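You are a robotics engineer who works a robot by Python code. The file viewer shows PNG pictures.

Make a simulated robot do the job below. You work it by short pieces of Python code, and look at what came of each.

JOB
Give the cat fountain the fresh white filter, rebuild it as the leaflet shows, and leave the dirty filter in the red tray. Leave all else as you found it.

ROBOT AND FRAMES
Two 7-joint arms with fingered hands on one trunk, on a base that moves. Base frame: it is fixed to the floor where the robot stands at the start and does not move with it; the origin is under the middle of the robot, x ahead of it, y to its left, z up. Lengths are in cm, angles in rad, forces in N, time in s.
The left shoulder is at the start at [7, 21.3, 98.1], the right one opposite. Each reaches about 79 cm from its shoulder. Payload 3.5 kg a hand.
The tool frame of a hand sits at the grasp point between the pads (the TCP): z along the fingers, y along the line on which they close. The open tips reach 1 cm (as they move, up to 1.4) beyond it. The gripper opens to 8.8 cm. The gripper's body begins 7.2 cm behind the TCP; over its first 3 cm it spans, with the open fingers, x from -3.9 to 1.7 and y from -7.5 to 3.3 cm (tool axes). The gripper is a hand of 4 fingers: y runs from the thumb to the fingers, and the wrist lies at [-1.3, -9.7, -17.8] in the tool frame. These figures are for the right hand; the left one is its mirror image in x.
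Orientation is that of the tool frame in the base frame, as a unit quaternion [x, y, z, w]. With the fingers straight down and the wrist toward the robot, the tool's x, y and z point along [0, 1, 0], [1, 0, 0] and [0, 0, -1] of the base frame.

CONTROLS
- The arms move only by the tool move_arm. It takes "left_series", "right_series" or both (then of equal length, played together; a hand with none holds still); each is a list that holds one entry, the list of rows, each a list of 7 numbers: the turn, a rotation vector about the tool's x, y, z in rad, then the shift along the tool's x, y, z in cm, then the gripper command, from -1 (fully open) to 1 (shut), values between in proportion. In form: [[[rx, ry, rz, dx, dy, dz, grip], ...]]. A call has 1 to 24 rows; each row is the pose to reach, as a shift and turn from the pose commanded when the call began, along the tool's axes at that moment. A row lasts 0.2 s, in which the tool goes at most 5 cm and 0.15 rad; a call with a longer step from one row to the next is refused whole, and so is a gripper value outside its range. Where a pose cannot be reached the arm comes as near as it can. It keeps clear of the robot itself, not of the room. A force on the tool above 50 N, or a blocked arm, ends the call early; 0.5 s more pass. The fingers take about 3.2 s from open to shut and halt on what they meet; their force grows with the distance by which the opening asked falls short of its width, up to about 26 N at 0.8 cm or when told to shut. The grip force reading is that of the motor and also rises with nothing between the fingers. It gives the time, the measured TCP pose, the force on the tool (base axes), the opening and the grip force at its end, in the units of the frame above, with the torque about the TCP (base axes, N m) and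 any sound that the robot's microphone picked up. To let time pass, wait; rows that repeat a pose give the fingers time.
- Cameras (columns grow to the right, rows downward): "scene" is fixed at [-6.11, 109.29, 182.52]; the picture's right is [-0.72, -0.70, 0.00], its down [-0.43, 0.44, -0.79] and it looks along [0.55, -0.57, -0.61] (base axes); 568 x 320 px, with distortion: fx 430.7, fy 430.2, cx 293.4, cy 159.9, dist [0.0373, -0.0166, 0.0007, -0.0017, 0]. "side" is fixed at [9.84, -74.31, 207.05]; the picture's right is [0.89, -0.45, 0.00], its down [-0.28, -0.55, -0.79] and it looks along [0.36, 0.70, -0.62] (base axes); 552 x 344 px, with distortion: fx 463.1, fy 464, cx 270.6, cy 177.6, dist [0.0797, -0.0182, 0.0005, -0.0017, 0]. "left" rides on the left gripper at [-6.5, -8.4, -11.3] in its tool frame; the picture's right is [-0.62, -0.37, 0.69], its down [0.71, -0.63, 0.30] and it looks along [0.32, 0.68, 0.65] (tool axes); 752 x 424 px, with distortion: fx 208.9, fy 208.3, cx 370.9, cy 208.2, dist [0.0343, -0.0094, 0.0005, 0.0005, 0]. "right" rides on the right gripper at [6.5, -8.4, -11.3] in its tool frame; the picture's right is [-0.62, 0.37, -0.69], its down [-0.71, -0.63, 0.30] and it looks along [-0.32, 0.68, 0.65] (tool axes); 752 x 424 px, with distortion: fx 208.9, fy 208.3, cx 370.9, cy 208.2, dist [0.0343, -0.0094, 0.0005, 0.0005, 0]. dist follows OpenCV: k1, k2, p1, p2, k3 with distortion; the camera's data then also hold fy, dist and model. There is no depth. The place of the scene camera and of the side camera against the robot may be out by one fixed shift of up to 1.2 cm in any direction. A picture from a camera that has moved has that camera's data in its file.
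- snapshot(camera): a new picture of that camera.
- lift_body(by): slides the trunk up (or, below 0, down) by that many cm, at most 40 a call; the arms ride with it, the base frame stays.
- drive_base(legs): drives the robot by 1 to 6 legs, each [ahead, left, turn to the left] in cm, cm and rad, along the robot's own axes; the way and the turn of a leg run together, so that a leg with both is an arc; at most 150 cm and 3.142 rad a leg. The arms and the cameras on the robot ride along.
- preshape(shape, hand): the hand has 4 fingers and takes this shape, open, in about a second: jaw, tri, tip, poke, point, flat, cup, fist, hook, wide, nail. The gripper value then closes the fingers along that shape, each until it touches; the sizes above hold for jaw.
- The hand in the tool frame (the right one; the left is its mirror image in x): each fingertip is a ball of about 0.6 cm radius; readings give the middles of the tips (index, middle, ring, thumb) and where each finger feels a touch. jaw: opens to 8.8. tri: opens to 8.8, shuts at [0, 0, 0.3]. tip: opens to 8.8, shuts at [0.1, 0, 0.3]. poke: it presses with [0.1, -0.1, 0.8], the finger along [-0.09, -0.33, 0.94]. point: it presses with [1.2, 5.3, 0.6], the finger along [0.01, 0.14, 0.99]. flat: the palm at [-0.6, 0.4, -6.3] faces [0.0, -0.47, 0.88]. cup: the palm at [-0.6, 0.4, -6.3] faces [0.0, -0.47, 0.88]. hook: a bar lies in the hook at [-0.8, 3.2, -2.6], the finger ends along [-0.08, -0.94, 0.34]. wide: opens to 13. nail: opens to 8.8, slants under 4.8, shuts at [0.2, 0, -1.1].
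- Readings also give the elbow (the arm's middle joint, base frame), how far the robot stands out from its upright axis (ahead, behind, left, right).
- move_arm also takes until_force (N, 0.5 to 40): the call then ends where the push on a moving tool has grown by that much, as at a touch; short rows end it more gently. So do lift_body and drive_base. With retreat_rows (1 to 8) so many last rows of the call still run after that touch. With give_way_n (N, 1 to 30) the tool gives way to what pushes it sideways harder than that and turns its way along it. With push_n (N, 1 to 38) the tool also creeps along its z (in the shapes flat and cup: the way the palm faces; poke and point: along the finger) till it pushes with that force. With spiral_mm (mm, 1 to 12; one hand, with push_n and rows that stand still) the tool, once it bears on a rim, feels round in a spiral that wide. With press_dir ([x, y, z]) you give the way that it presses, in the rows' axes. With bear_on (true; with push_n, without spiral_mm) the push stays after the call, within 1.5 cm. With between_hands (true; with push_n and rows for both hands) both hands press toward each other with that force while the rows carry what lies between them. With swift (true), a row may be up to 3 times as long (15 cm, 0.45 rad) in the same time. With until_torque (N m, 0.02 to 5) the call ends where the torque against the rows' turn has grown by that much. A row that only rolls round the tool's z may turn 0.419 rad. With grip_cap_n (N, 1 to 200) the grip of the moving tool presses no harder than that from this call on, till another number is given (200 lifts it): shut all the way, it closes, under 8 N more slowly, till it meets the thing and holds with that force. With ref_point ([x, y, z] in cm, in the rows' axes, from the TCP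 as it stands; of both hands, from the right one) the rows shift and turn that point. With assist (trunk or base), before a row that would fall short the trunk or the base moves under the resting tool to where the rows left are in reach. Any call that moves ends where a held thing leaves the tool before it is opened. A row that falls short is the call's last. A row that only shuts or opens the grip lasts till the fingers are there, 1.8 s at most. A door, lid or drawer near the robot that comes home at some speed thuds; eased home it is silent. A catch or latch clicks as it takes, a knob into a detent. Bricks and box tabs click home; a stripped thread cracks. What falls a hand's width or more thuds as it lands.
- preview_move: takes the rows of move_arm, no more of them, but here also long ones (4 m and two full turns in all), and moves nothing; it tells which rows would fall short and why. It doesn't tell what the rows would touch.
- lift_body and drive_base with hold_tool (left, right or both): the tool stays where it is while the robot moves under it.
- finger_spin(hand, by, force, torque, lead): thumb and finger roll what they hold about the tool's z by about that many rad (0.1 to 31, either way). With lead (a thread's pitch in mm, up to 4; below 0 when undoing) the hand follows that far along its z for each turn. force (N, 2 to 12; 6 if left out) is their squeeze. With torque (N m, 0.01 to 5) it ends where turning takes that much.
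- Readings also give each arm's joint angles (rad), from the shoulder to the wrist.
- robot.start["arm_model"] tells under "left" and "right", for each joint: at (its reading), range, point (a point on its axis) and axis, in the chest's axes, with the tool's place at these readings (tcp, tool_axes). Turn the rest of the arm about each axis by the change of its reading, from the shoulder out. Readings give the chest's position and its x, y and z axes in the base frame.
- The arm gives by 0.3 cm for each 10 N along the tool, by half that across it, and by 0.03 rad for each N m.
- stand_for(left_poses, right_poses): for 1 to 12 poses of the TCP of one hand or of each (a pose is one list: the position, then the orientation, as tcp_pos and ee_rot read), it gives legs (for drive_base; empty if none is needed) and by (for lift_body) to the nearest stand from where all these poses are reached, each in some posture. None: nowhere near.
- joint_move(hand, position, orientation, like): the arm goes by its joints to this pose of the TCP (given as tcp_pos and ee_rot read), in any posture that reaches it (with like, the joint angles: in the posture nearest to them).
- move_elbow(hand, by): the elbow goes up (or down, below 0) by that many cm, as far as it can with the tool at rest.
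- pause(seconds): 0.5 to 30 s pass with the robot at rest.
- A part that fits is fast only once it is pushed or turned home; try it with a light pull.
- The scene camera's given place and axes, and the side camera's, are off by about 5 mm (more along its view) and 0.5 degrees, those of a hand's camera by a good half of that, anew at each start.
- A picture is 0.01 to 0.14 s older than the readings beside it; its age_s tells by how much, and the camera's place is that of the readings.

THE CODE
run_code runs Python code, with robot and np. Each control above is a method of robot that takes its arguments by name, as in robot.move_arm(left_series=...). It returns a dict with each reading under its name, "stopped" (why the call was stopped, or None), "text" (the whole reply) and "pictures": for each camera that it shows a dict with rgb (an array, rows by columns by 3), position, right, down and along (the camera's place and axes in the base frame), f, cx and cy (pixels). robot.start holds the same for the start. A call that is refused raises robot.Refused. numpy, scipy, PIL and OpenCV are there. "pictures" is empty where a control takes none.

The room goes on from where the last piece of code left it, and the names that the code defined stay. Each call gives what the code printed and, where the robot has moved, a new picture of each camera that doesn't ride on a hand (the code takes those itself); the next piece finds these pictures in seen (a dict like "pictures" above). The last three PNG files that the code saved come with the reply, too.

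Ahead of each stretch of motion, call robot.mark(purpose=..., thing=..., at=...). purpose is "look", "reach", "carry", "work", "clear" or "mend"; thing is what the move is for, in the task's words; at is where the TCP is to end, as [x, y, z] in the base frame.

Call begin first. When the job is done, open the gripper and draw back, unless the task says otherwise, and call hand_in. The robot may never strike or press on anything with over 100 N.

Request:
begin()

```text
The code runs in /workdir/runs/start0.
clock: 0.0
left_tcp_pos: [37.7, 41.7, 113.05]
left_ee_rot: [0.707, 0.707, 0.0, 0.001]
left_force: [-0.1, 0.5, 0.6]
left_ft_torque: [0.0, 0.0, -0.02]
left_gripper_width: 8.76
left_grasp_force: 0.1
left_shape: jaw
left_fingertips: [[-0.51, 4.9, 0.22], [0.91, 5.0, 0.35], [2.35, 5.03, 0.01], [0.07, -5.02, 0.08]]
left_joint angles: [2.962, -0.017, -1.262, 1.429, -1.408, -0.777, 0.215]
left_elbow: [13.02, 23.63, 127.24]
right_tcp_pos: [46.61, 4.29, 108.98]
right_ee_rot: [0.708, 0.707, -0.001, -0.001]
right_force: [-0.3, 0.8, 0.5]
right_ft_torque: [0.01, 0.0, -0.02]
right_gripper_width: 8.79
right_grasp_force: 0.1
right_shape: jaw
right_fingertips: [[0.47, 4.93, 0.22], [-0.86, 5.01, 0.36], [-2.32, 5.03, 0.0], [-0.03, -5.04, 0.16]]
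right_joint angles: [2.955, -0.185, 0.805, 1.37, 0.771, -0.874, 0.061]
right_elbow: [14.18, -13.91, 125.77]
trunk travel left (down, up): [-54.4, 29.6]
robot x, y, heading: [-0.09, -0.13, 0.002]
stands out: [53.1, 26.5, 48.6, 27.3]
chest position: [0.22, 0.1, 98.15]
chest axes: [[1.0, 0.0, -0.0019], [0.0, 1.0, -0.0014], [0.0019, 0.0014, 1.0]]
at 0 s; pictures: scene, side
```

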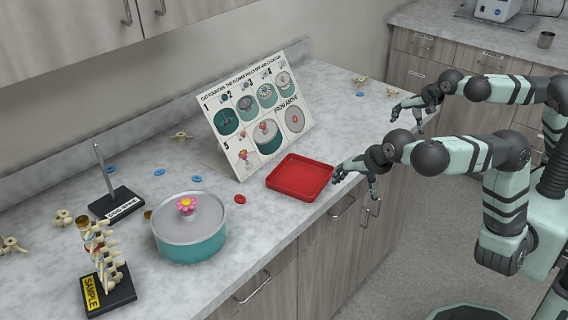

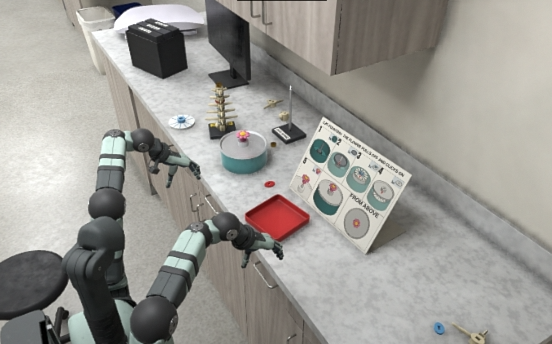

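```python
from PIL import Image
import cv2
print(robot.start.keys())
P={}
for c in ['scene','side','left','right']:
    r=robot.snapshot(camera=c)
    p=r['pictures'][c]; P[c]=p
    print(c,{k:v for k,v in p.items() if k!='rgb'})
def save(p,name,box=None,s=3):
    im=Image.fromarray(p['rgb'] if isinstance(p,dict) else p)
    if box: im=im.crop(box)
    im=im.resize((int(im.width*s),int(im.height*s)),Image.LANCZOS); im.save(name)
save(P['scene'],'scene.png',s=3);save(P['side'],'side.png',s=3)
save(P['left'],'left.png',s=2);save(P['right'],'right.png',s=2)
print(robot.start['arm_model'])
```

```text
dict_keys(['stopped', 'text', 'clock', 'left_tcp_pos', 'left_ee_rot', 'left_force', 'left_ft_torque', 'left_gripper_width', 'left_grasp_force', 'left_shape', 'left_fingertips', 'left_joint angles', 'left_elbow', 'right_tcp_pos', 'right_ee_rot', 'right_force', 'right_ft_torque', 'right_gripper_width', 'right_grasp_force', 'right_shape', 'right_fingertips', 'right_joint angles', 'right_elbow', 'trunk travel left (down, up)', 'robot x, y, heading', 'stands out', 'chest position', 'chest axes', 'pictures', 'arm_model'])
scene {'position': array([ -6.11, 109.29, 182.52]), 'right': array([-0.718, -0.696,  0.   ]), 'down': array([-0.427 ,  0.4405, -0.7897]), 'along': array([ 0.5497, -0.567 , -0.6135]), 'f': 430.7, 'cx': 293.4, 'cy': 159.9, 'fy': 430.2, 'dist': array([ 0.0373, -0.0166,  0.0007, -0.0017,  0.    ]), 'model': 'radial', 'age_s': 0.098}
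side {'position': array([  9.84, -74.31, 207.05]), 'right': array([ 0.8915, -0.453 ,  0.    ]), 'down': array([-0.2804, -0.5519, -0.7854]), 'along': array([ 0.3558,  0.7002, -0.619 ]), 'f': 463.1, 'cx': 270.6, 'cy': 177.6, 'fy': 464.0, 'dist': array([ 0.0797, -0.0182,  0.0005, -0.0017,  0.    ]), 'model': 'radial', 'age_s': 0.079}
left {'position': array([ 29.19,  35.27, 124.51]), 'right': array([-0.3684, -0.6203, -0.6925]), 'down': array([-0.63  ,  0.7144, -0.3047]), 'along': array([ 0.6836,  0.3241, -0.6539]), 'f': 208.9, 'cx': 370.9, 'cy': 208.2, 'fy': 208.3, 'dist': array([ 0.0343, -0.0094,  0.0005,  0.0005,  0.    ]), 'model': 'radial', 'age_s': 0.084}
right {'position': array([ 38.37,  10.78, 120.58]), 'right': array([ 0.3695, -0.6194,  0.6927]), 'down': array([-0.6299, -0.715 , -0.3034]), 'along': array([ 0.6833, -0.3243, -0.6542]), 'f': 208.9, 'cx': 370.9, 'cy': 208.2, 'fy': 208.3, 'dist': array([ 0.0343, -0.0094,  0.0005,  0.0005,  0.    ]), 'model': 'radial', 'age_s': 0.092}
{'left': {'at': [2.96252, -0.01763, -1.26152, 1.42908, -1.40918, -0.77685, 0.21415], 'range': [[-1.15192, 2.96706], [-0.40143, 2.56563], [-2.56563, 2.56563], [0.03491, 2.51327], [-1.46608, 1.46608], [-2.00713, 2.00713], [-3.00197, 3.00197]], 'point': [[6.81, 14.4, 0.05], [6.81, 21.15, 0.06], [8.37, 20.98, 8.77], [12.88, 23.34, 29.0], [20.46, 43.73, 34.13], [27.52, 42.65, 33.01], [30.84, 42.66, 28.63]], 'axis': [[0.0, -1.0, -0.0014], [-0.9844, -0.0003, 0.1762], [-0.1762, 0.0191, -0.9842], [-0.9367, 0.3041, 0.1736], [0.1317, -0.1534, 0.9793], [-0.1696, -0.9769, -0.1302], [-0.6042, -0.0013, 0.7969]], 'slides': [False, False, False, False, False, False, False], 'tcp': [37.26, 41.42, 15.25], 'tool_axes': [[0.0002, 1.0, 0.0019], [1.0, -0.0002, 0.003], [0.003, 0.0019, -1.0]]}, 'right': {'at': [2.95397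, -0.18431, 0.80372, 1.37061, 0.77196, -0.87441, 0.06178], 'range': [[-1.15192, 2.96706], [-0.40143, 2.56563], [-2.56563, 2.56563], [0.03491, 2.51327], [-1.46608, 1.46608], [-2.00713, 2.00713], [-3.00197, 3.00197]], 'point': [[6.81, -14.68, 0.01], [6.81, -21.43, 0.0], [8.42, -19.82, 8.55], [14.07, -14.01, 27.77], [29.29, 2.27, 29.35], [36.5, 2.62, 28.99], [39.82, 2.63, 24.61]], 'axis': [[0.0, -1.0, -0.0014], [0.9828, 0.0003, -0.1845], [0.1814, 0.1819, 0.9664], [-0.7311, 0.6822, 0.0089], [-0.047, -0.0374, -0.9982], [0.049, -0.9982, 0.0351], [0.6039, 0.0017, -0.7971]], 'slides': [False, False, False, False, False, False, False], 'tcp': [46.23, 3.91, 11.24], 'tool_axes': [[0.0001, 1.0, 0.0022], [1.0, -0.0001, 0.0026], [0.0026, 0.0022, -1.0]]}}
at 0 s; pictures: side.png, left.png, right.png
```

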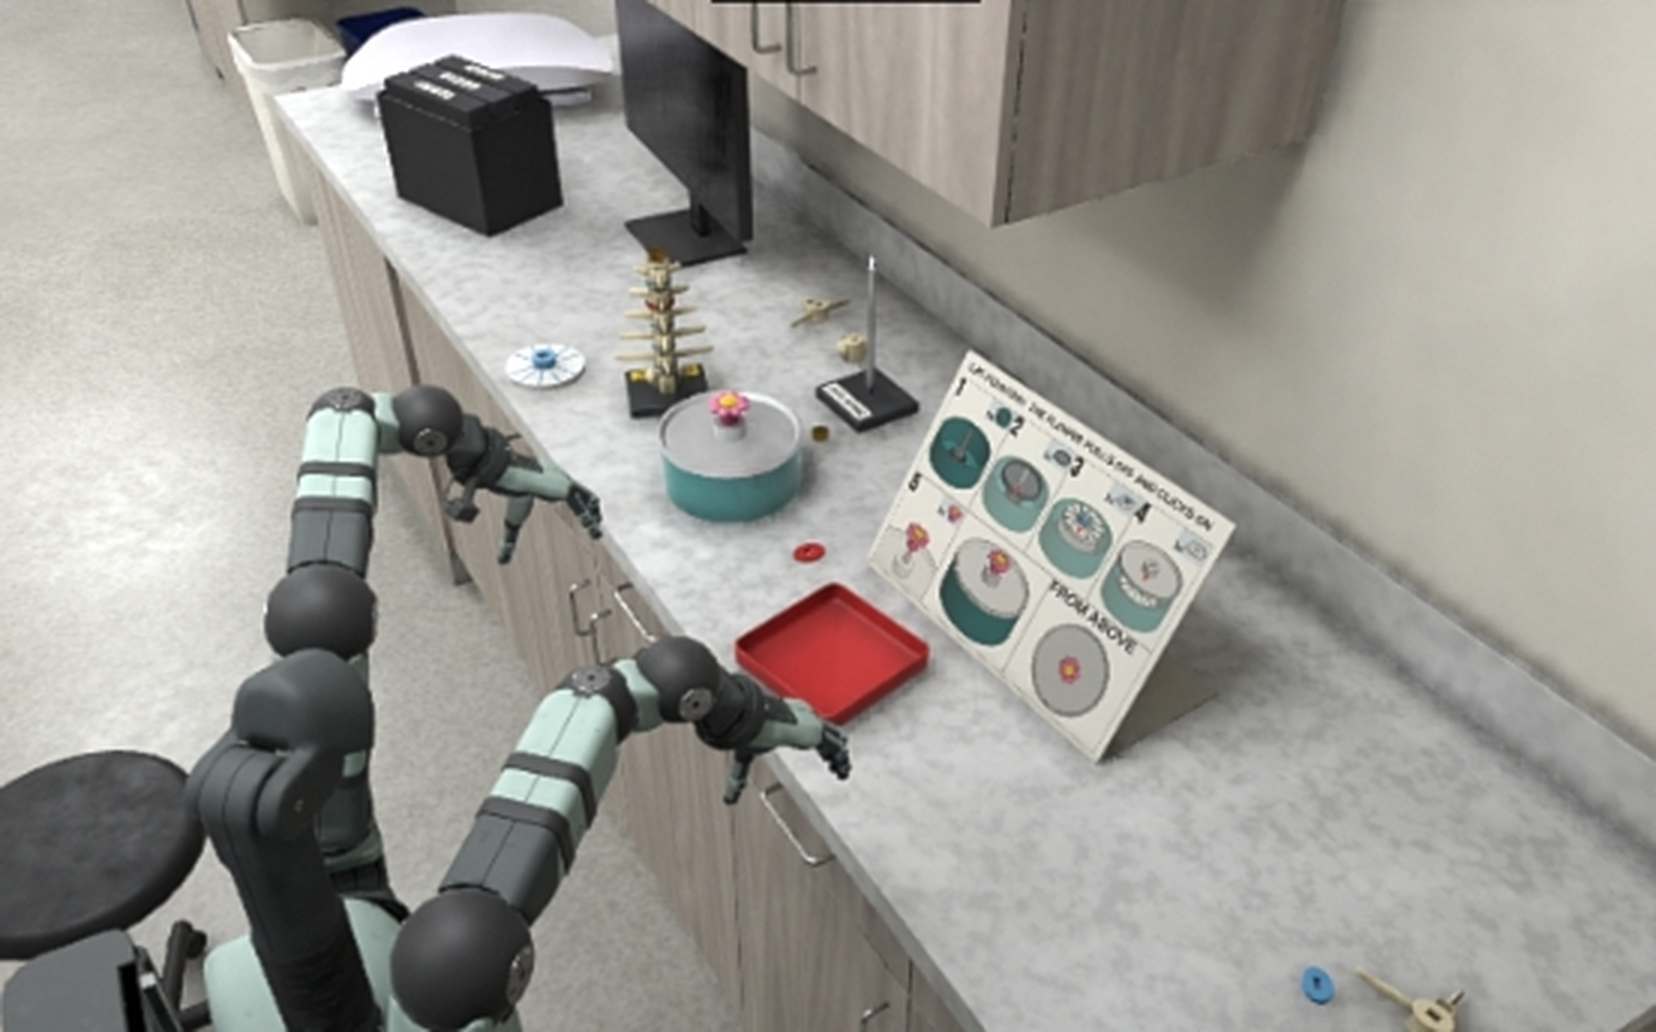

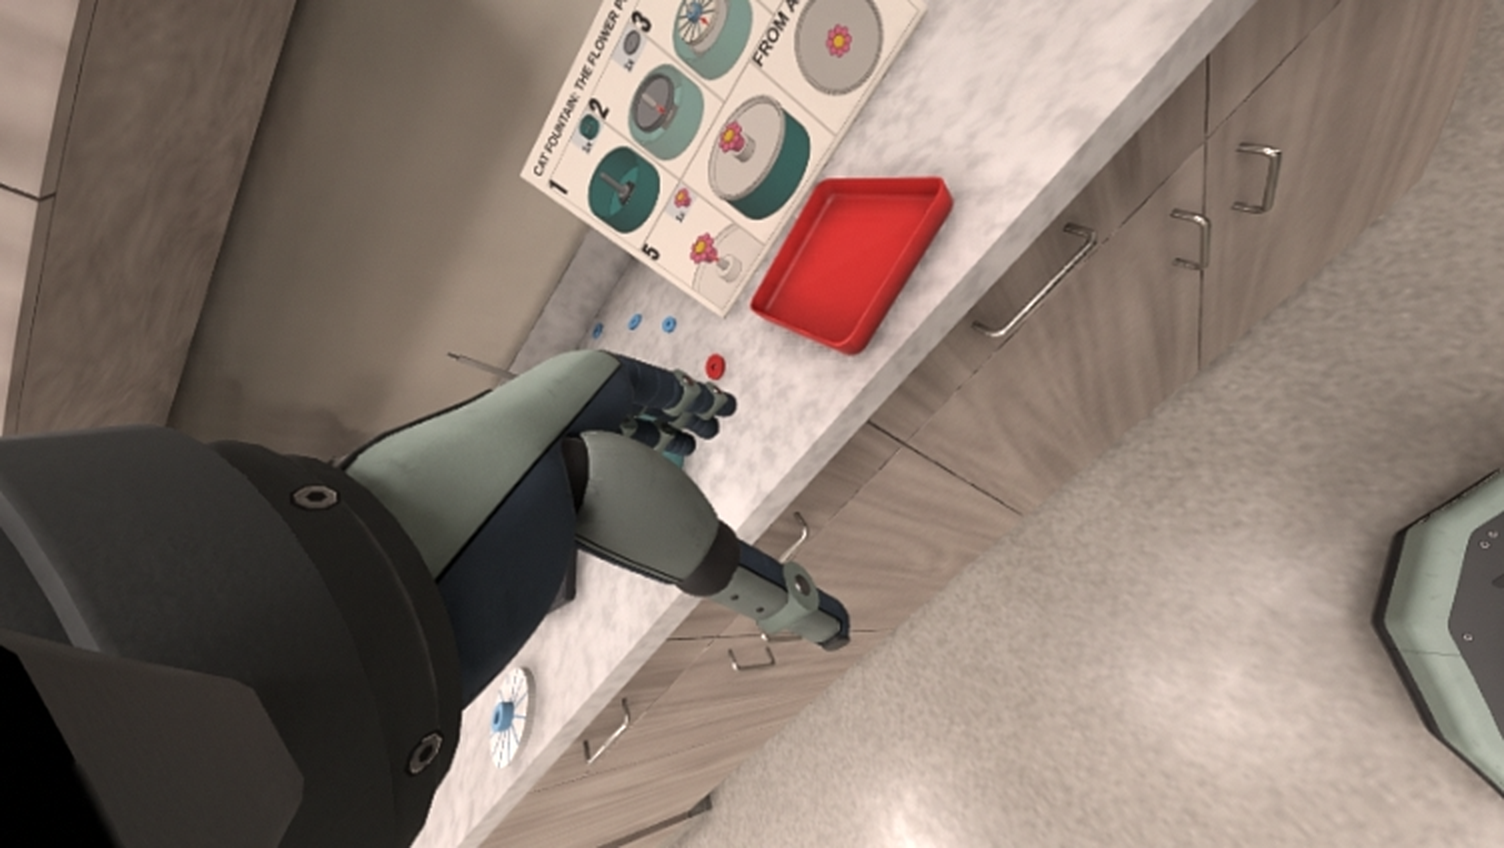

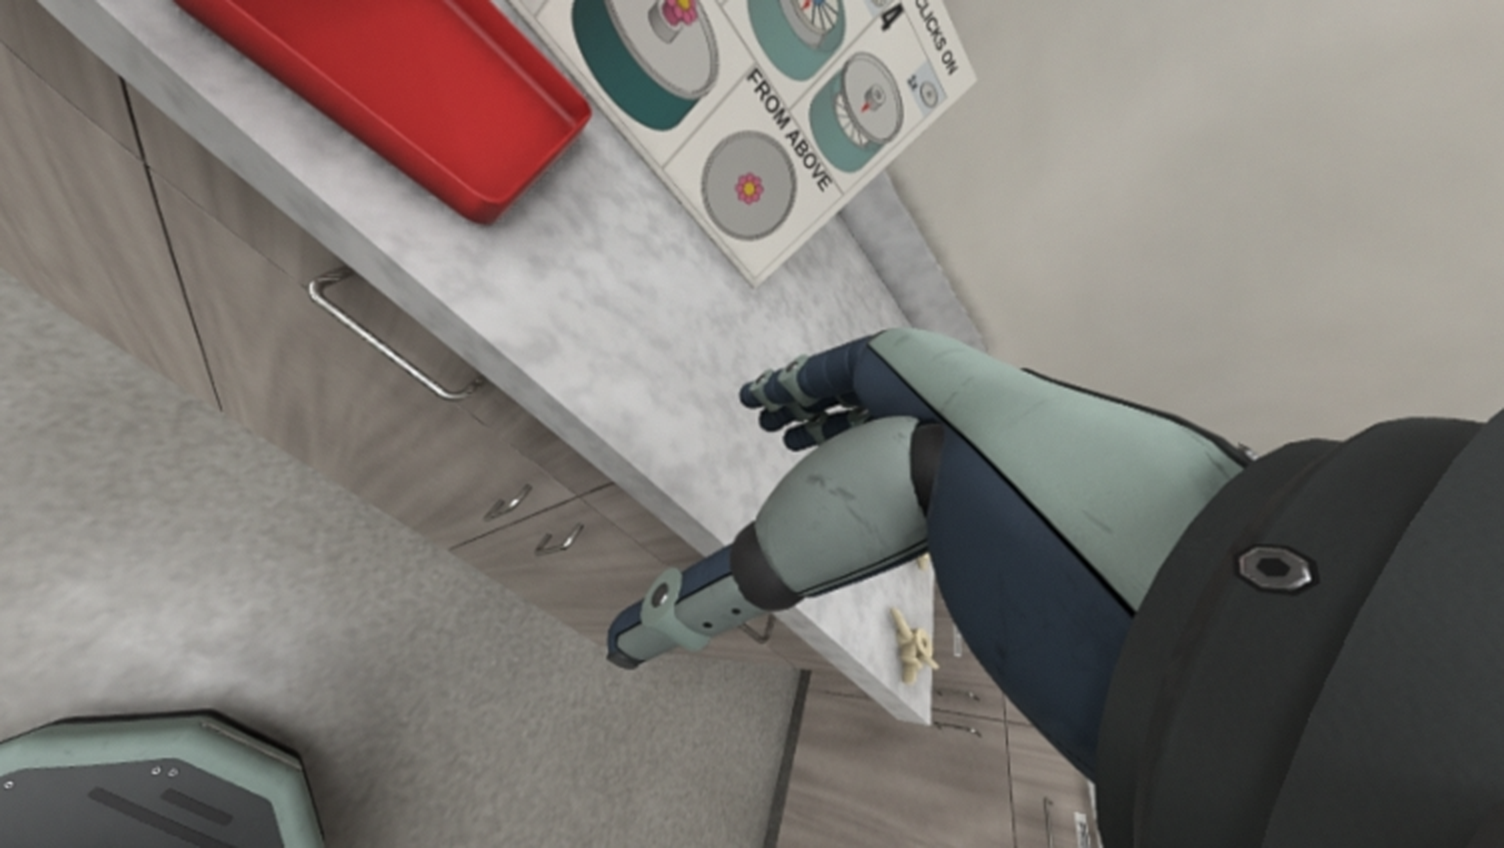

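View /workdir/runs/start0/scene.png

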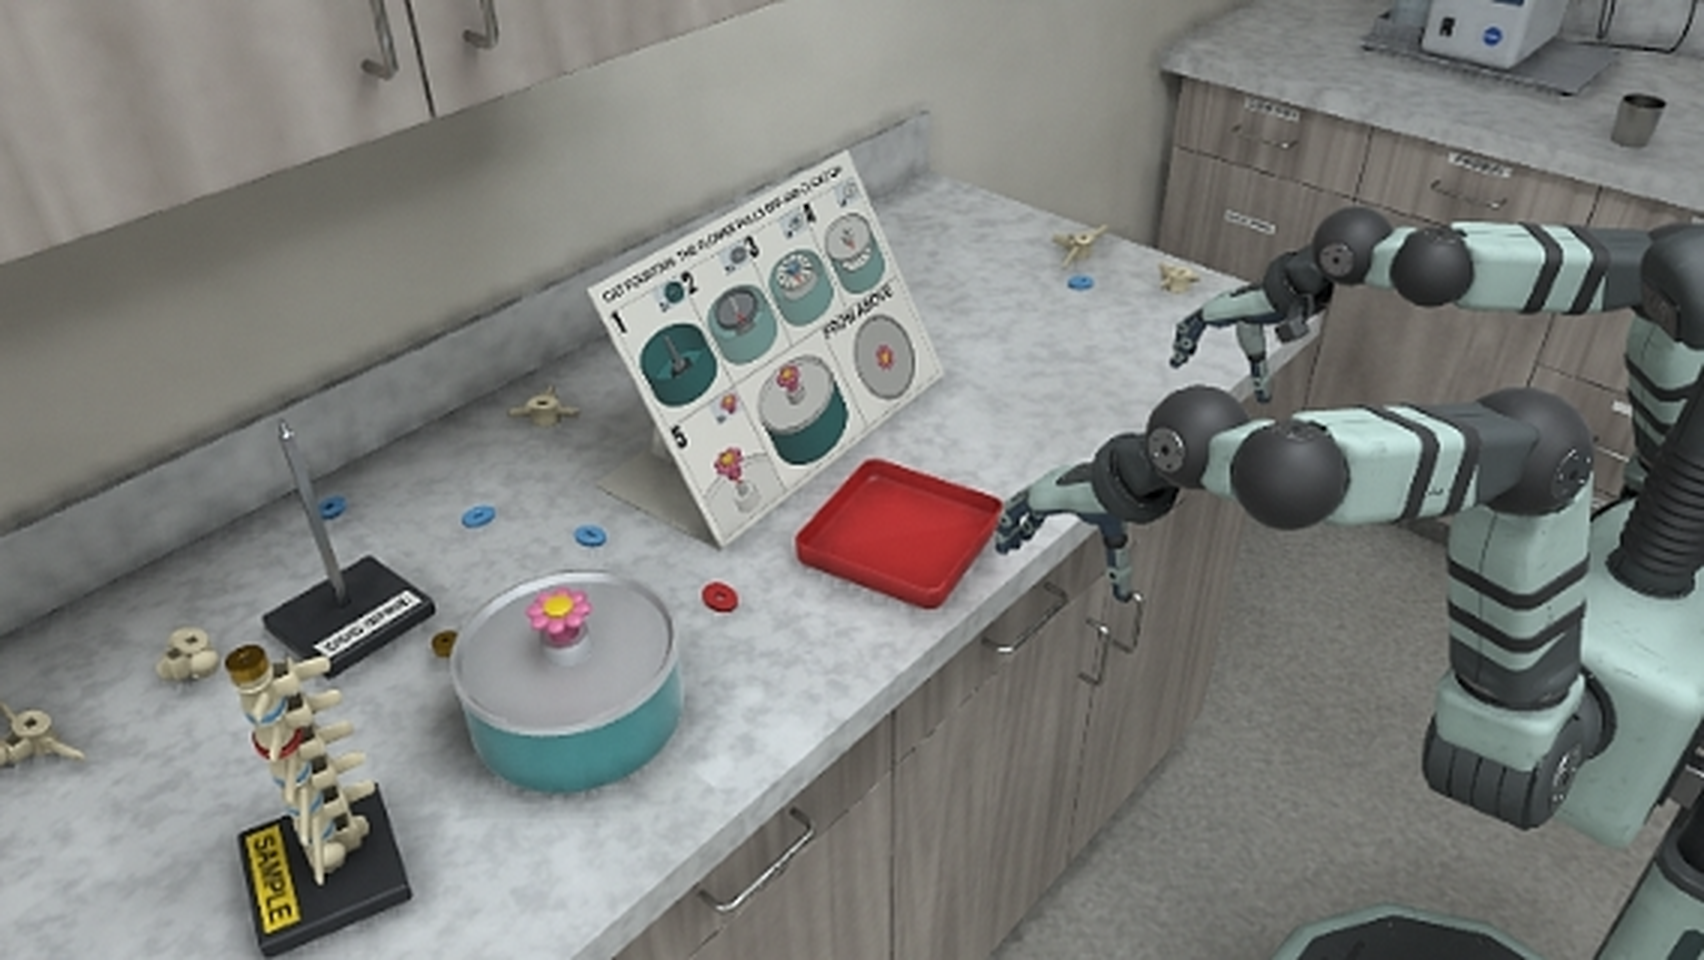

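```python
from scipy.spatial.transform import Rotation as Rot
def K(p): return np.array([[p['f'],0,p['cx']],[0,p.get('fy',p['f']),p['cy']],[0,0,1.]])
def Rc(p):
    M=np.array([p['right'],p['down'],p['along']],float)
    u,s,vt=np.linalg.svd(M); return u@vt
def ray(p,uv):
    n=cv2.undistortPoints(np.array([[uv]],float),K(p),np.array(p['dist'],float))[0,0]
    d=Rc(p).T@np.array([n[0],n[1],1.]); return np.array(p['position'],float),d/np.linalg.norm(d)
def proj(p,X):
    X=np.atleast_2d(np.array(X,float)); c=(X-np.array(p['position']))@Rc(p).T
    uv,_=cv2.projectPoints(c,np.zeros(3),np.zeros(3),K(p),np.array(p['dist'],float)); return uv[:,0]
def tri(*obs):
    A=np.zeros((3,3));b=np.zeros(3);rs=[]
    for p,uv in obs:
        o,d=ray(p,uv);M=np.eye(3)-np.outer(d,d);A+=M;b+=M@o;rs.append((o,M))
    X=np.linalg.solve(A,b); return X.round(2),[round(float(np.linalg.norm(M@(X-o))),2) for o,M in rs]
def onz(p,uv,z):
    o,d=ray(p,uv); return (o+d*(z-o[2])/d[2]).round(2)
def S(x,y,s=3,box=(0,0)): return ((x+.5)/s-.5+box[0],(y+.5)/s-.5+box[1])
sc,sd,L0,R0=P['scene'],P['side'],P['left'],P['right']
print('flower',tri((sc,S(558,604)),(sd,S(729,401))))
print('red disc',tri((sc,S(720,596)),(sd,S(809,551)),(L0,S(715,366,2))))
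print('filter hub',tri((sd,S(544,352)),(L0,S(498,715,2))))
print('leaf TL',tri((sc,S(588,290)),(sd,S(967,351)),(L0,S(520,178,2))))
print('leaf BL',tri((sc,S(722,546)),(sd,S(868,566)),(L0,S(724,317,2))))
print('leaf TR',tri((sc,S(848,150)),(sd,S(1236,523)),(R0,S(977,78,2))))
print('leaf BR',tri((sc,S(943,376)),(sd,S(1098,761)),(R0,S(755,287,2))))
print('spine top',tri((sc,S(246,658)),(sd,S(657,253))))
print('rod top',tri((sc,S(283,424)),(sd,S(872,258))))
print('tray far-left',tri((sc,S(797,541)),(sd,S(835,583)),(L0,S(753,303,2))))
print('tray far-right',tri((sc,S(870,460)),(sd,S(928,650)),(L0,S(820,181,2))))
print('tray near-left',tri((sc,S(935,594)),(sd,S(737,645)),(L0,S(850,350,2))))
print('brass',tri((sc,S(445,640)),(sd,S(820,431))))
save(sd,'a.png',(160,75,320,200),8)
save(sc,'b.png',(135,175,255,275),10)
```

```text
flower (array([ 70.6 ,  70.2 , 106.06]), [0.23, 0.23])
red disc (array([73.05, 51.18, 92.78]), [0.27, 0.53, 0.46])
filter hub (array([ 58.46, 112.86,  93.96]), [0.63, 0.63])
leaf TL (array([ 93.47,  48.37, 118.72]), [0.08, 0.56, 0.5])
leaf BL (array([78.95, 45.92, 92.41]), [0.04, 0.15, 0.15])
leaf TR (array([ 99.26,   6.64, 119.09]), [0.52, 0.5, 0.06])
leaf BR (array([84.71,  4.68, 92.55]), [0.54, 0.59, 0.18])
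spine top (array([ 70.77,  93.91, 116.85]), [0.18, 0.18])
rod top (array([ 96.71,  78.85, 116.72]), [0.44, 0.44])
tray far-left (array([71.77, 41.5 , 95.08]), [0.37, 0.57, 0.56])
tray far-right (array([76.08, 26.3 , 95.03]), [0.22, 0.27, 0.24])
tray near-left (array([56.2 , 37.42, 94.56]), [0.15, 0.65, 0.52])
brass (array([86.39, 74.38, 93.88]), [0.28, 0.28])
at 0 s; pictures: a.png, b.png
```

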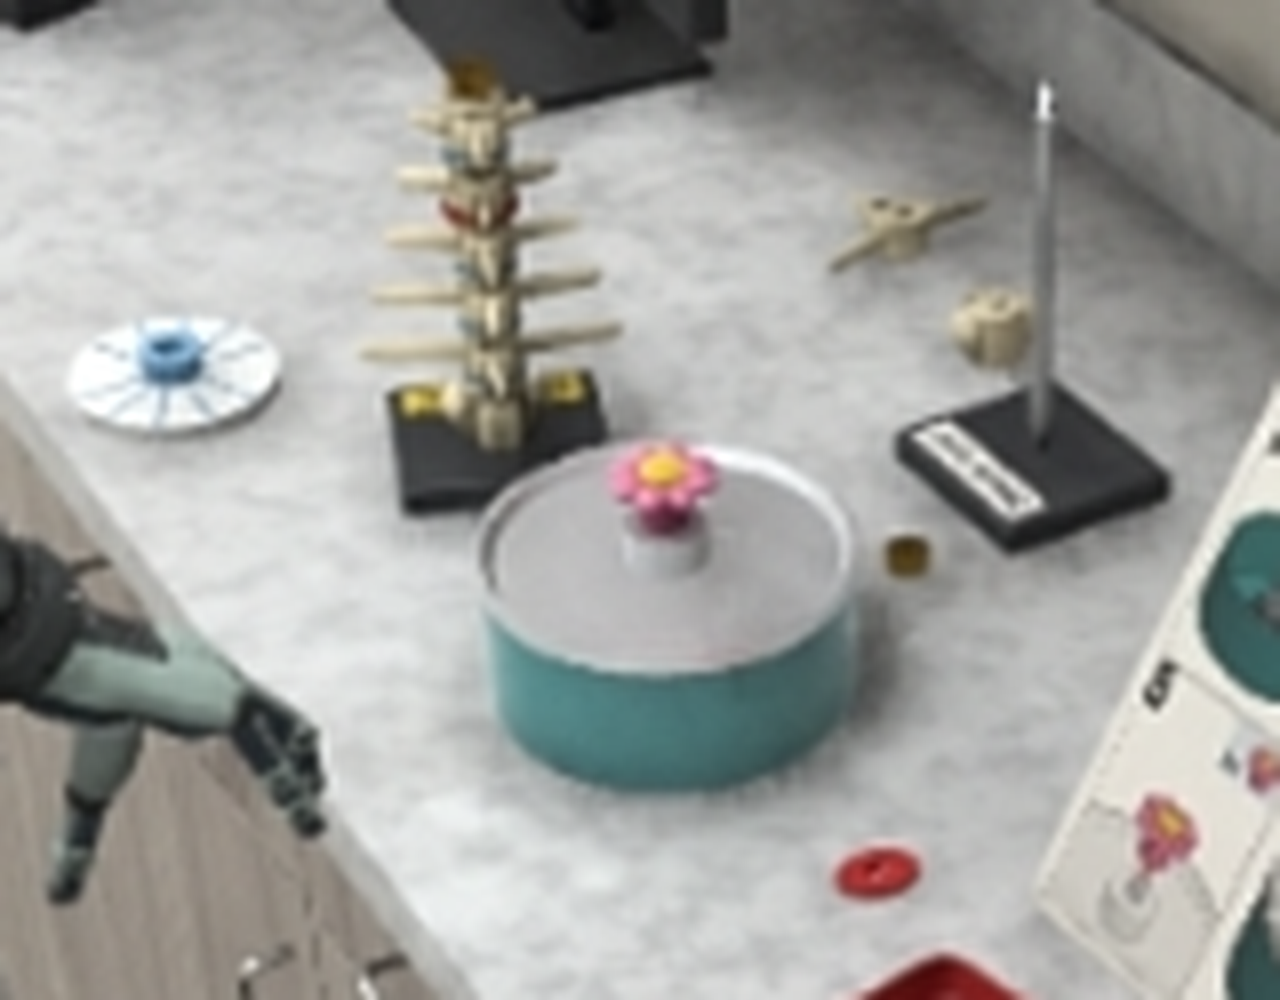

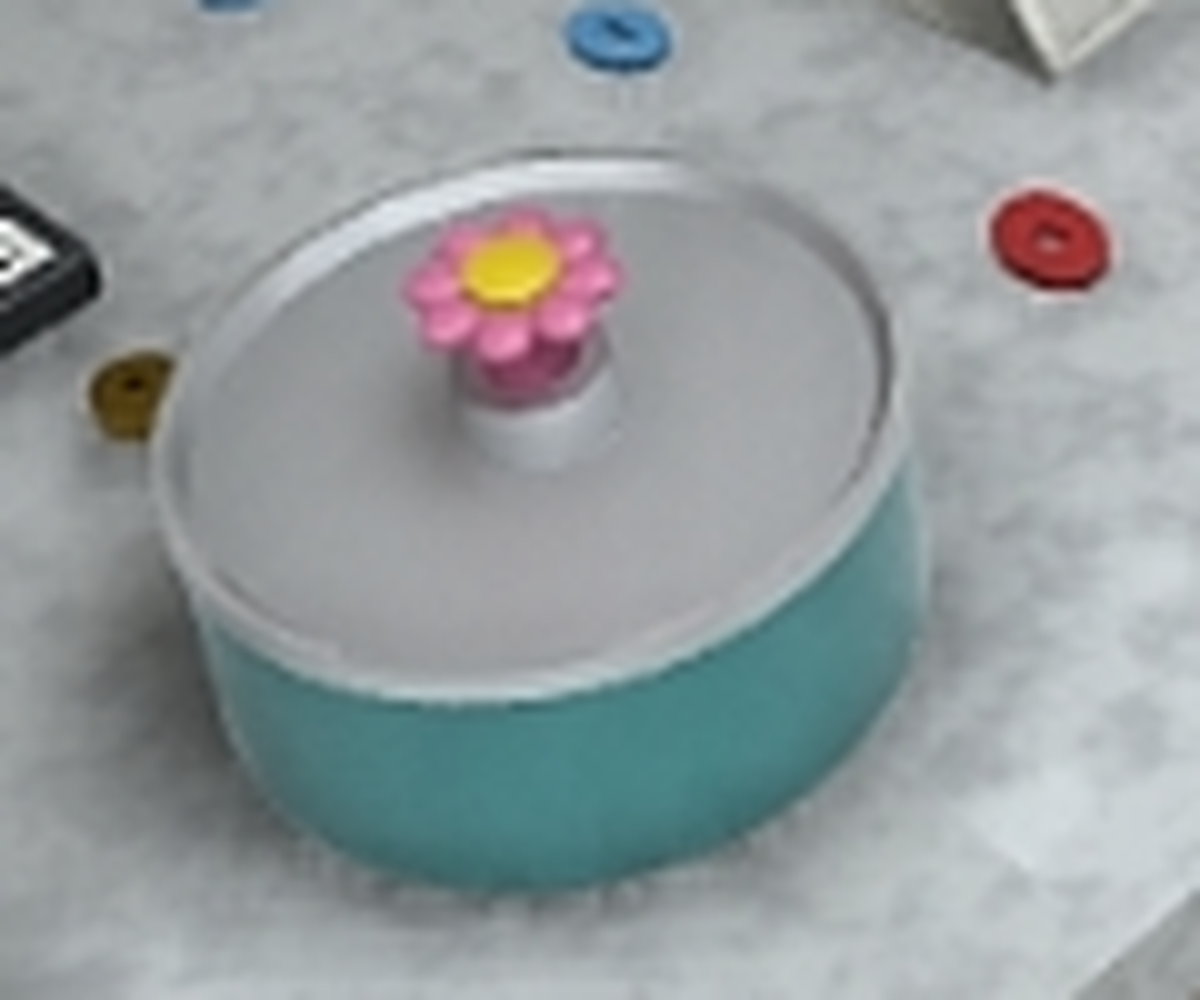

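```python
def avg(cam,n=8):
    ims=[];p=None
    for i in range(n):
        p=robot.snapshot(camera=cam)['pictures'][cam]; ims.append(p['rgb'].astype(float))
    p=dict(p);p['rgb']=np.clip(np.mean(ims,0)+.5,0,255).astype(np.uint8);return p
def rectify(p,O,U,V,w,h):
    a,b=np.meshgrid((np.arange(w)+.5)/w,(np.arange(h)+.5)/h)
    X=np.array(O,float)+a[...,None]*np.array(U,float)+b[...,None]*np.array(V,float)
    c=(X-np.array(p['position']))@Rc(p).T
    x=c[...,0]/c[...,2];y=c[...,1]/c[...,2];k1,k2,p1,p2,k3=p['dist'];r2=x*x+y*y
    rad=1+k1*r2+k2*r2*r2
    xd=x*rad+2*p1*x*y+p2*(r2+2*x*x);yd=y*rad+p1*(r2+2*y*y)+2*p2*x*y
    u=(p['f']*xd+p['cx']);v=(p['fy']*yd+p['cy'])
    bad=(c[...,2]<=0)|(r2>5.0);u[bad]=-10
    return cv2.remap(p['rgb'],u.astype(np.float32),v.astype(np.float32),cv2.INTER_CUBIC)
sc,sd,L0,R0=[avg(c) for c in ['scene','side','left','right']]
TL=np.array([93.47,48.37,118.9]);TR=np.array([99.26,6.64,118.9]);BL=np.array([78.95,45.92,92.4])
ims=[rectify(p,TL,TR-TL,BL-TL,840,600) for p in (sc,sd,L0,R0)]
Image.fromarray(np.vstack([np.hstack(ims[:2]),np.hstack(ims[2:])])).save('leaf.png')
def top(p,z,x0,x1,y0,y1,s=10,grid=10):
    w=int((y1-y0)*s);h=int((x1-x0)*s)
    im=rectify(p,[x1,y1,z],[0,y0-y1,0],[x0-x1,0,0],w,h).copy()
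    if grid:
        for x in np.arange(np.ceil(x0/grid)*grid,x1,grid):
            r=int((x1-x)*s);cv2.line(im,(0,r),(w,r),(0,160,0),1);cv2.putText(im,'x%g'%x,(2,r-2),0,.45,(200,0,0),1)
        for y in np.arange(np.ceil(y0/grid)*grid,y1,grid):
            c=int((y1-y)*s);cv2.line(im,(c,0),(c,h),(0,160,0),1);cv2.putText(im,'y%g'%y,(c+2,12),0,.45,(200,0,0),1)
    return im
Image.fromarray(np.vstack([top(sd,92.3,35,115,-20,135),top(sc,92.3,35,115,-20,135)])).save('top.png')
```

```text
at 0 s; pictures: leaf.png, top.png
```

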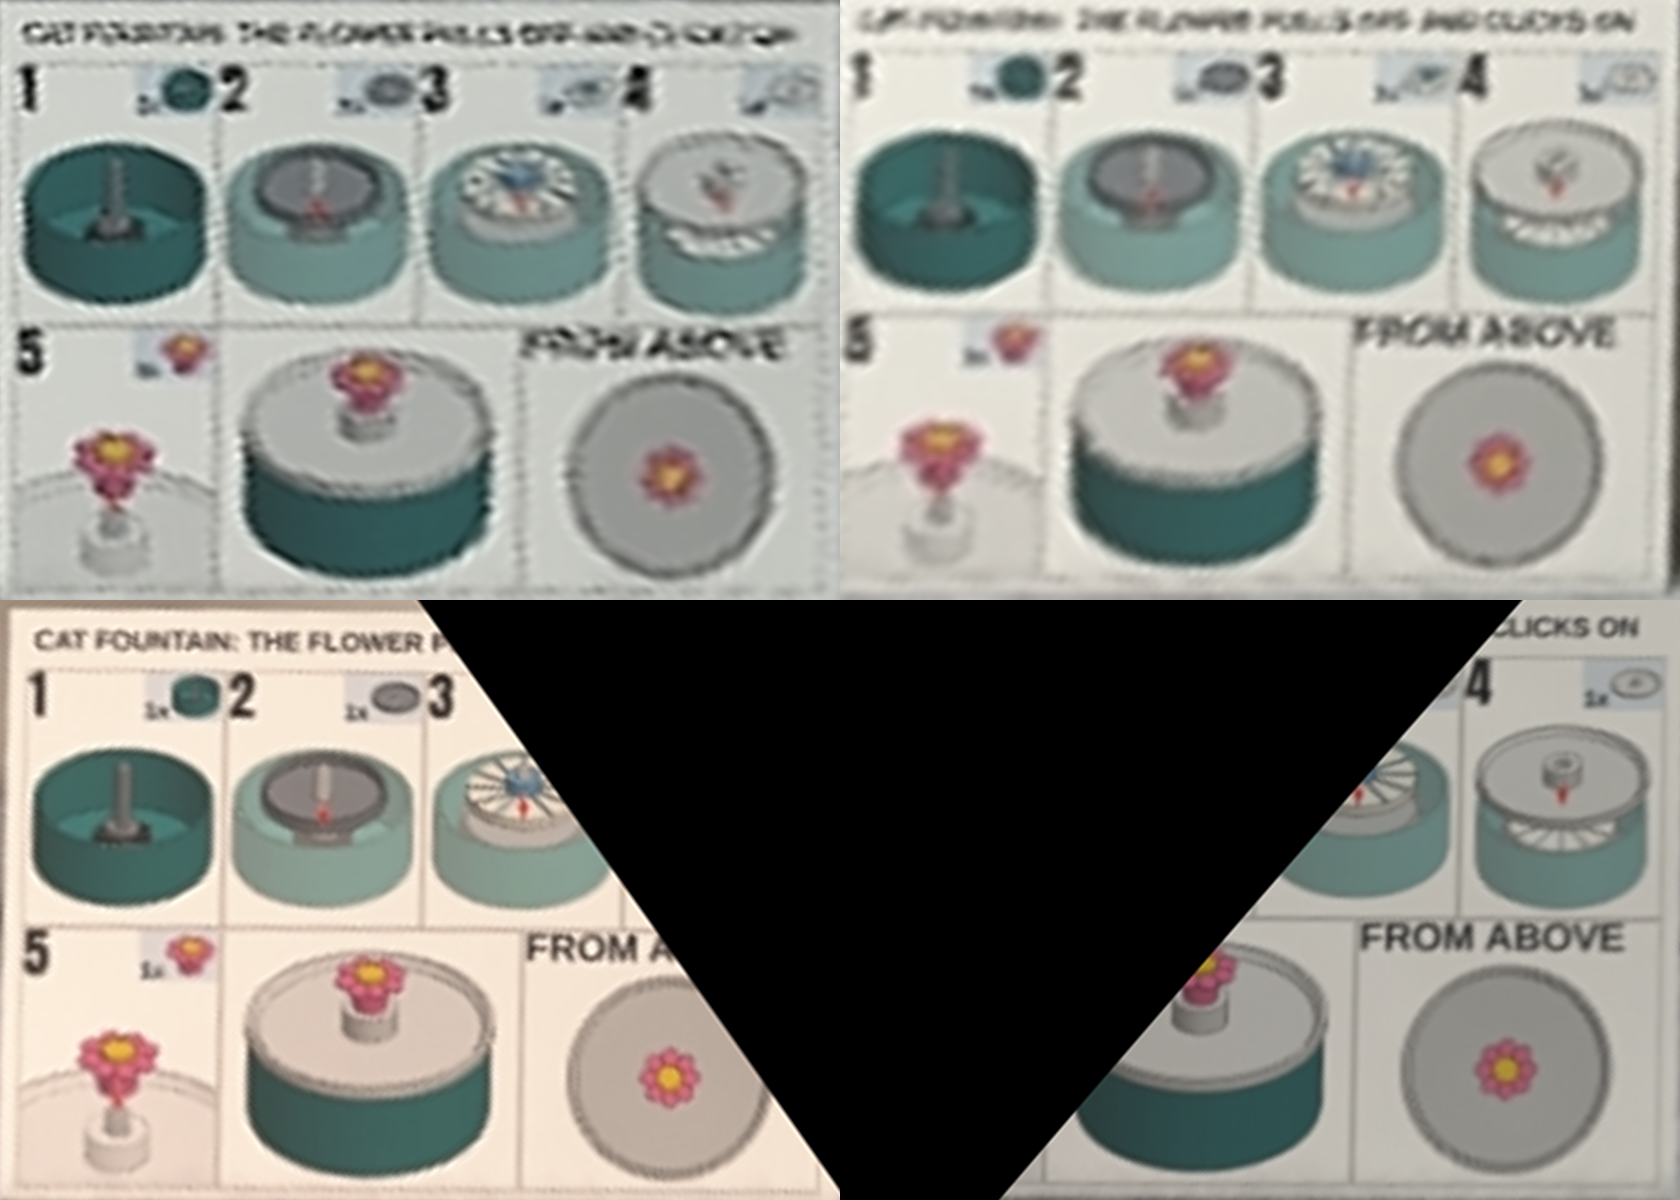

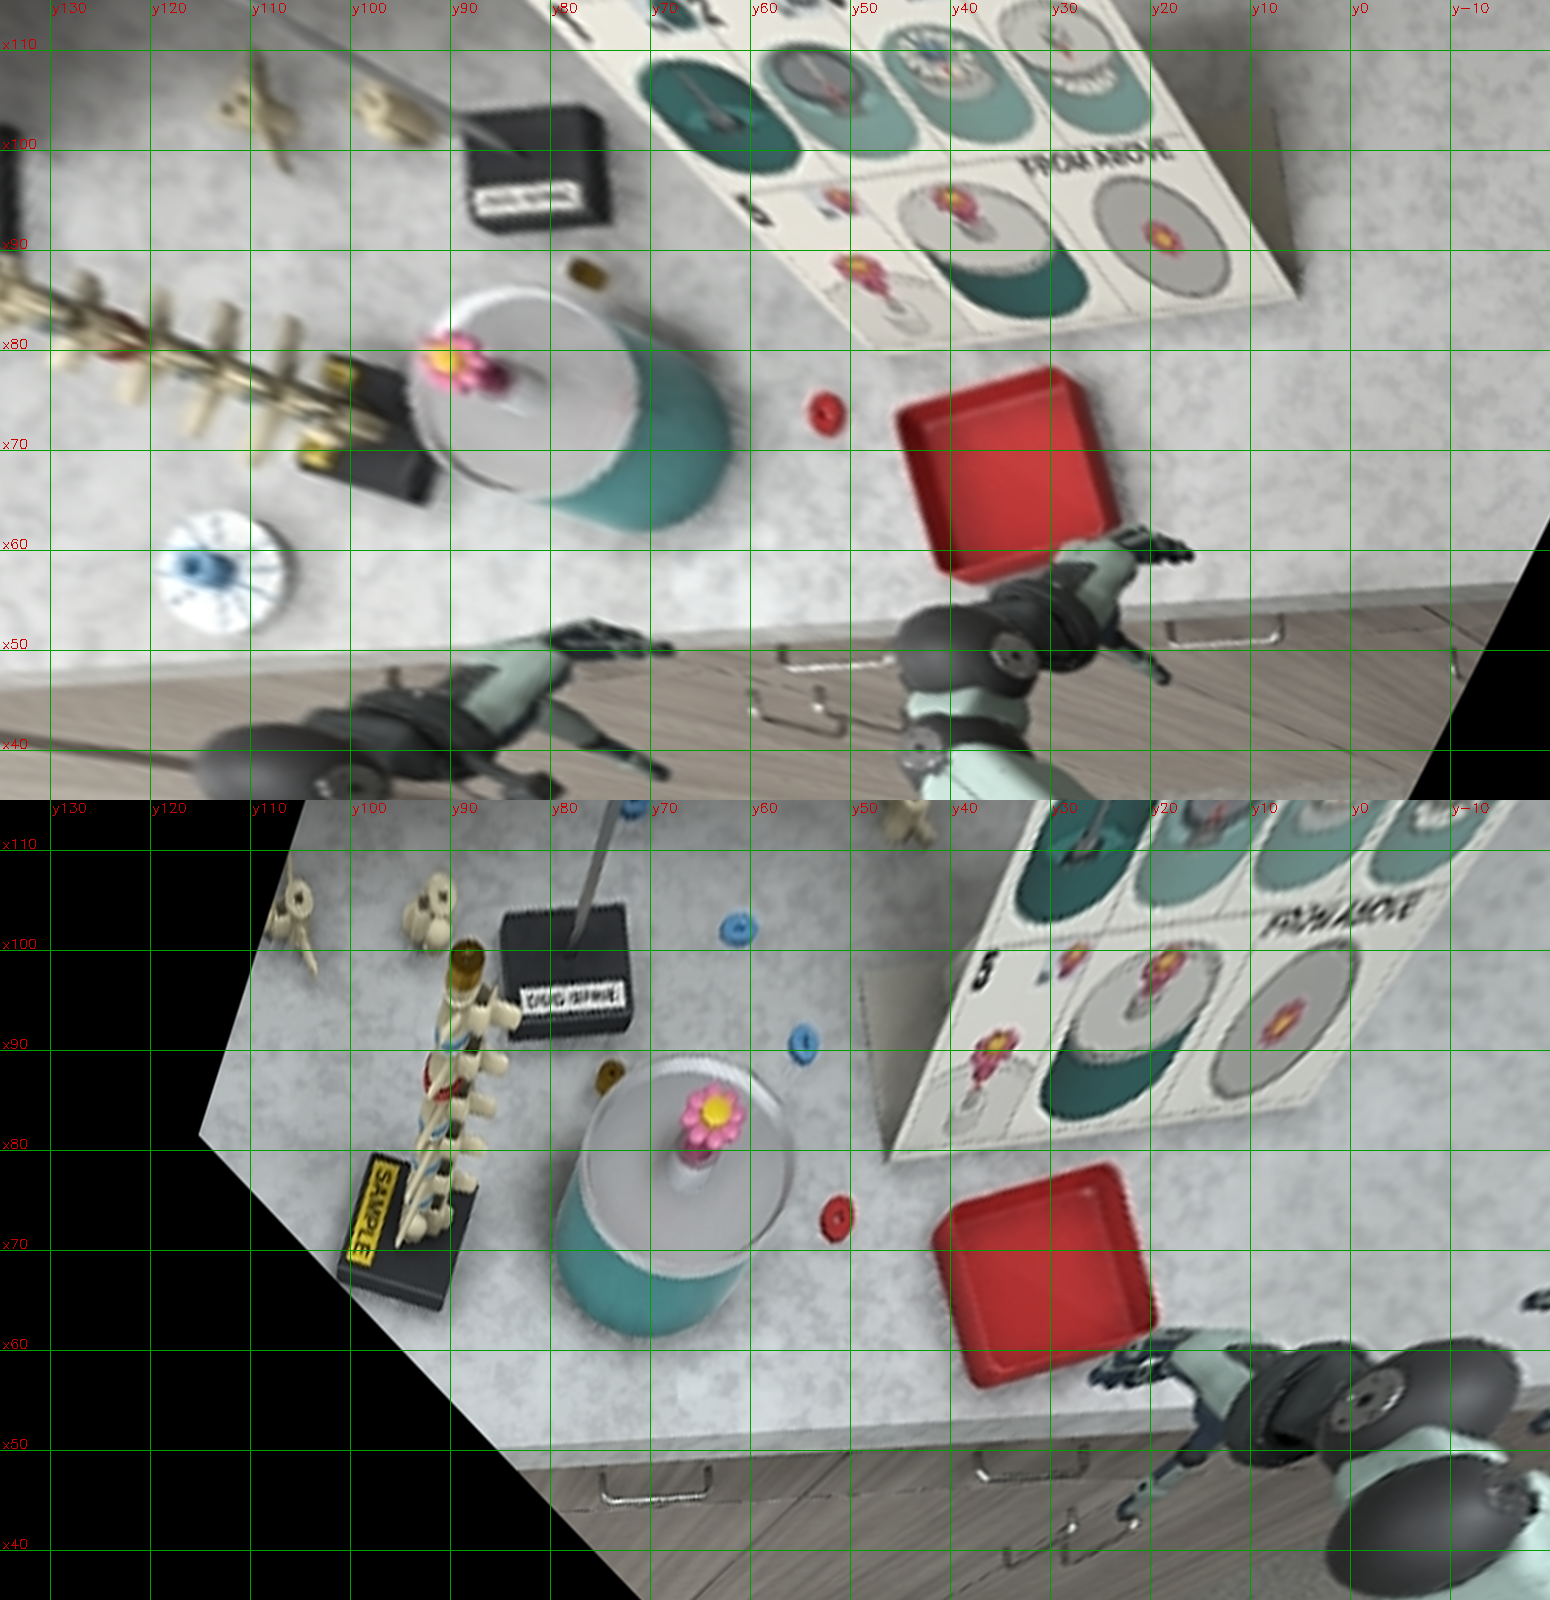

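```python
def circ(c,r,n=90):
    a=np.linspace(0,2*np.pi,n); return np.array(c,float)+np.c_[r*np.cos(a),r*np.sin(a),0*a]
def overlay(p,curves,box,s,name=None,pts=()):
    im=Image.fromarray(p['rgb']).crop(box); im=np.array(im.resize((im.width*s,im.height*s),Image.BICUBIC))
    cols=[(255,0,0),(0,200,0),(0,0,255),(255,160,0),(200,0,200),(0,200,200),(0,0,0)]
    for i,cv in enumerate(curves):
        uv=(proj(p,cv)-np.array(box[:2])+.5)*s-.5
        for q in uv: cv2.circle(im,(int(round(q[0])),int(round(q[1]))),1,cols[i%7],-1)
    for X in pts:
        q=(proj(p,X)[0]-np.array(box[:2])+.5)*s-.5; cv2.drawMarker(im,(int(round(q[0])),int(round(q[1]))),(255,255,0),0,12,1)
    if name: Image.fromarray(im).save(name)
    return im
from scipy.optimize import least_squares
def fitcirc(obs,x0):
    # obs: list of (p, uvs); horizontal circle cx,cy,z,r
    rays=[ray(p,uv) for p,uvs in obs for uv in uvs]
    def f(x): return [np.linalg.norm((o+d*(x[2]-o[2])/d[2])[:2]-x[:2])-x[3] for o,d in rays]
    r=least_squares(f,x0); return r.x.round(2),np.std(r.fun).round(3)
bA=(160,75);bB=(135,175)
rimB=[S(x,y,10,bB) for x,y in [(152,470),(200,330),(350,205),(570,148),(760,190),(880,300),(905,400),(850,545),(700,655),(470,703),(270,660),(180,570)]]
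rimA=[S(x,y,8,bA) for x,y in [(474,555),(510,487),(590,449),(750,452),(830,497),(858,555),(820,625),(740,667),(660,676),(570,660),(500,615)]]
print('rim',fitcirc([(sc,rimB),(sd,rimA)],[70,70,101,9]))
botB=[S(x,y,10,bB) for x,y in [(240,755),(350,850),(520,893),(700,855),(850,745),(920,630)]]
botA=[S(x,y,8,bA) for x,y in [(497,710),(570,770),(670,790),(770,772),(845,705)]]
print('bottom',fitcirc([(sc,botB),(sd,botA)],[70,70,92,9]))
fA=[S(x,y,8,bA) for x,y in [(68,380),(100,337),(180,318),(255,335),(281,368),(250,410),(165,430),(95,414)]]
pts=np.array([onz(sd,u,93.0) for u in fA]);print(pts.mean(0),np.linalg.norm(pts-pts.mean(0),axis=1))
c=[70.6,70.2]
cur=[circ(c+[101],9.3),circ(c+[92.3],9),circ(c+[100.3],2.0),circ(c+[102.3],2.0),circ(c+[105.4],2.6),circ(c+[102.6],1.35)]
overlay(sc,cur,(145,180,240,270),11,'a.png');overlay(sd,cur,(210,120,280,180),14,'b.png')
def Q(yaw):
    M=np.array([[0,1,0],[1,0,0],[0,0,-1.]]).T
    return Rot.from_euler('z',yaw,degrees=True)*Rot.from_matrix(M)
def relrow(p0,R0_,p,R,g):
    return list((R0_.inv()*R).as_rotvec())+list(R0_.inv().apply(np.array(p,float)-p0))+[g]
st=robot.start
def prev(hand,poses,off=(0,0,0),state=None):
    s=state or st
    p0=np.array(s[hand+'_tcp_pos']);R_=Rot.from_quat(s[hand+'_ee_rot'])
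    rows=[relrow(p0,R_,np.array(p)-np.array(off),Q(y) if np.isscalar(y) else y,-1) for p,y in poses]
    try:
        r=robot.preview_move(**{hand+'_series':[rows]}); return r['text']
    except robot.Refused as e: return 'REF '+str(e)
for dz in (0,10,20,28):
    off=(14,52,dz)
    print(dz,'R',prev('right',[([70.6,70.2,112],45),([70.6,70.2,105],45),([70.6,70.2,112],45),([55,15,112],0)],off))
    print(dz,'L',prev('left',[([68,78,108],-40),([68,78,101],-40),([70.6,70.2,110],-15),([70.6,70.2,101],-15),([70.6,70.2,110],-15),([60,52,110],-25),([60,52,94],-25),([70.6,70.2,110],-15),([67,31.5,110],-40),([67,31.5,94],-40),([58,70,110],0),([58,112,105],30),([58,112,94],30),([58,112,110],30),([70.6,70.2,110],0)],off))
```

```text
rim (array([ 70.48,  70.49, 101.05,  10.06]), np.float64(0.401))
bottom (array([70.47, 70.47, 93.17,  9.44]), np.float64(0.296))
[ 57.4575 111.505   93.    ] [6.09105338 6.43679122 6.33235195 5.99825235 6.14770943 6.32613083
 6.16590068 5.91593029]
0 R right hand would fall short: row 1, 2, 3, 4 (row 1: the arm would meet the robot's body; short by 9.3 cm and 0.436 rad; another posture of the arm reaches the last pose; with assist the robot looks for a place from which the rows are in reach)
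right fingertips at the last pose, as now bent (base frame): [[45.9, -36.7, 112.0], [46.0, -38.1, 111.9], [46.0, -39.5, 112.2], [36.0, -37.2, 112.1]]
0 L left hand would fall short: row 6, 7, 8, 9, 10, 11, 12, 13, 14, 15 (row 6: the arm would meet the other arm; short by 12.4 cm and 0.105 rad; another posture of the arm reaches the last pose; with assist the robot looks for a place from which the rows are in reach)
left fingertips at the last pose, as now bent (base frame): [[61.4, 17.6, 109.9], [61.5, 19.0, 109.8], [61.5, 20.4, 110.1], [51.5, 18.1, 110.0]]
10 R right hand would fall short: row 1, 2, 3, 4 (row 1: the arm would meet the robot's body; short by 6.9 cm and 0.297 rad; another posture of the arm reaches the last pose; with assist the robot looks for a place from which the rows are in reach)
right fingertips at the last pose, as now bent (base frame): [[45.9, -36.7, 102.0], [46.0, -38.1, 101.9], [46.0, -39.5, 102.2], [36.0, -37.2, 102.1]]
10 L left hand would fall short: row 6, 7, 8, 9, 10, 11, 12, 13 (row 6: the arm would meet the robot's body; short by 10.9 cm and 0.087 rad; another posture of the arm reaches the last pose; with assist the robot looks for a place from which the rows are in reach)
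left fingertips at the last pose, as now bent (base frame): [[61.4, 17.6, 99.9], [61.5, 19.0, 99.8], [61.5, 20.4, 100.1], [51.5, 18.1, 100.0]]
20 R every row is in reach
right fingertips at the last pose, as now bent (base frame): [[45.9, -36.7, 92.0], [46.0, -38.1, 91.9], [46.0, -39.5, 92.2], [36.0, -37.2, 92.1]]
20 L left hand would fall short: row 6, 9, 10, 11 (row 6: the arm would meet the other arm; short by 3.9 cm and 0.035 rad; another posture of the arm reaches the last pose; with assist the robot looks for a place from which the rows are in reach)
left fingertips at the last pose, as now bent (base frame): [[61.3, 17.7, 89.9], [61.4, 19.1, 89.8], [61.4, 20.5, 90.1], [51.4, 18.2, 90.0]]
28 R every row is in reach
right fingertips at the last pose, as now bent (base frame): [[45.9, -36.7, 84.0], [46.1, -38.1, 83.9], [46.1, -39.5, 84.2], [36.0, -37.2, 84.1]]
28 L left hand would fall short: row 9, 10, 11 (row 9: the arm would meet the other arm; short by 21.0 cm and 0.244 rad; another posture of the arm reaches the last pose; with assist the robot looks for a place from which the rows are in reach)
left fingertips at the last pose, as now bent (base frame): [[61.3, 17.7, 81.9], [61.4, 19.1, 81.8], [61.4, 20.5, 82.1], [51.4, 18.2, 82.0]]
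at 0 s; pictures: scene, side, a.png, b.png
```

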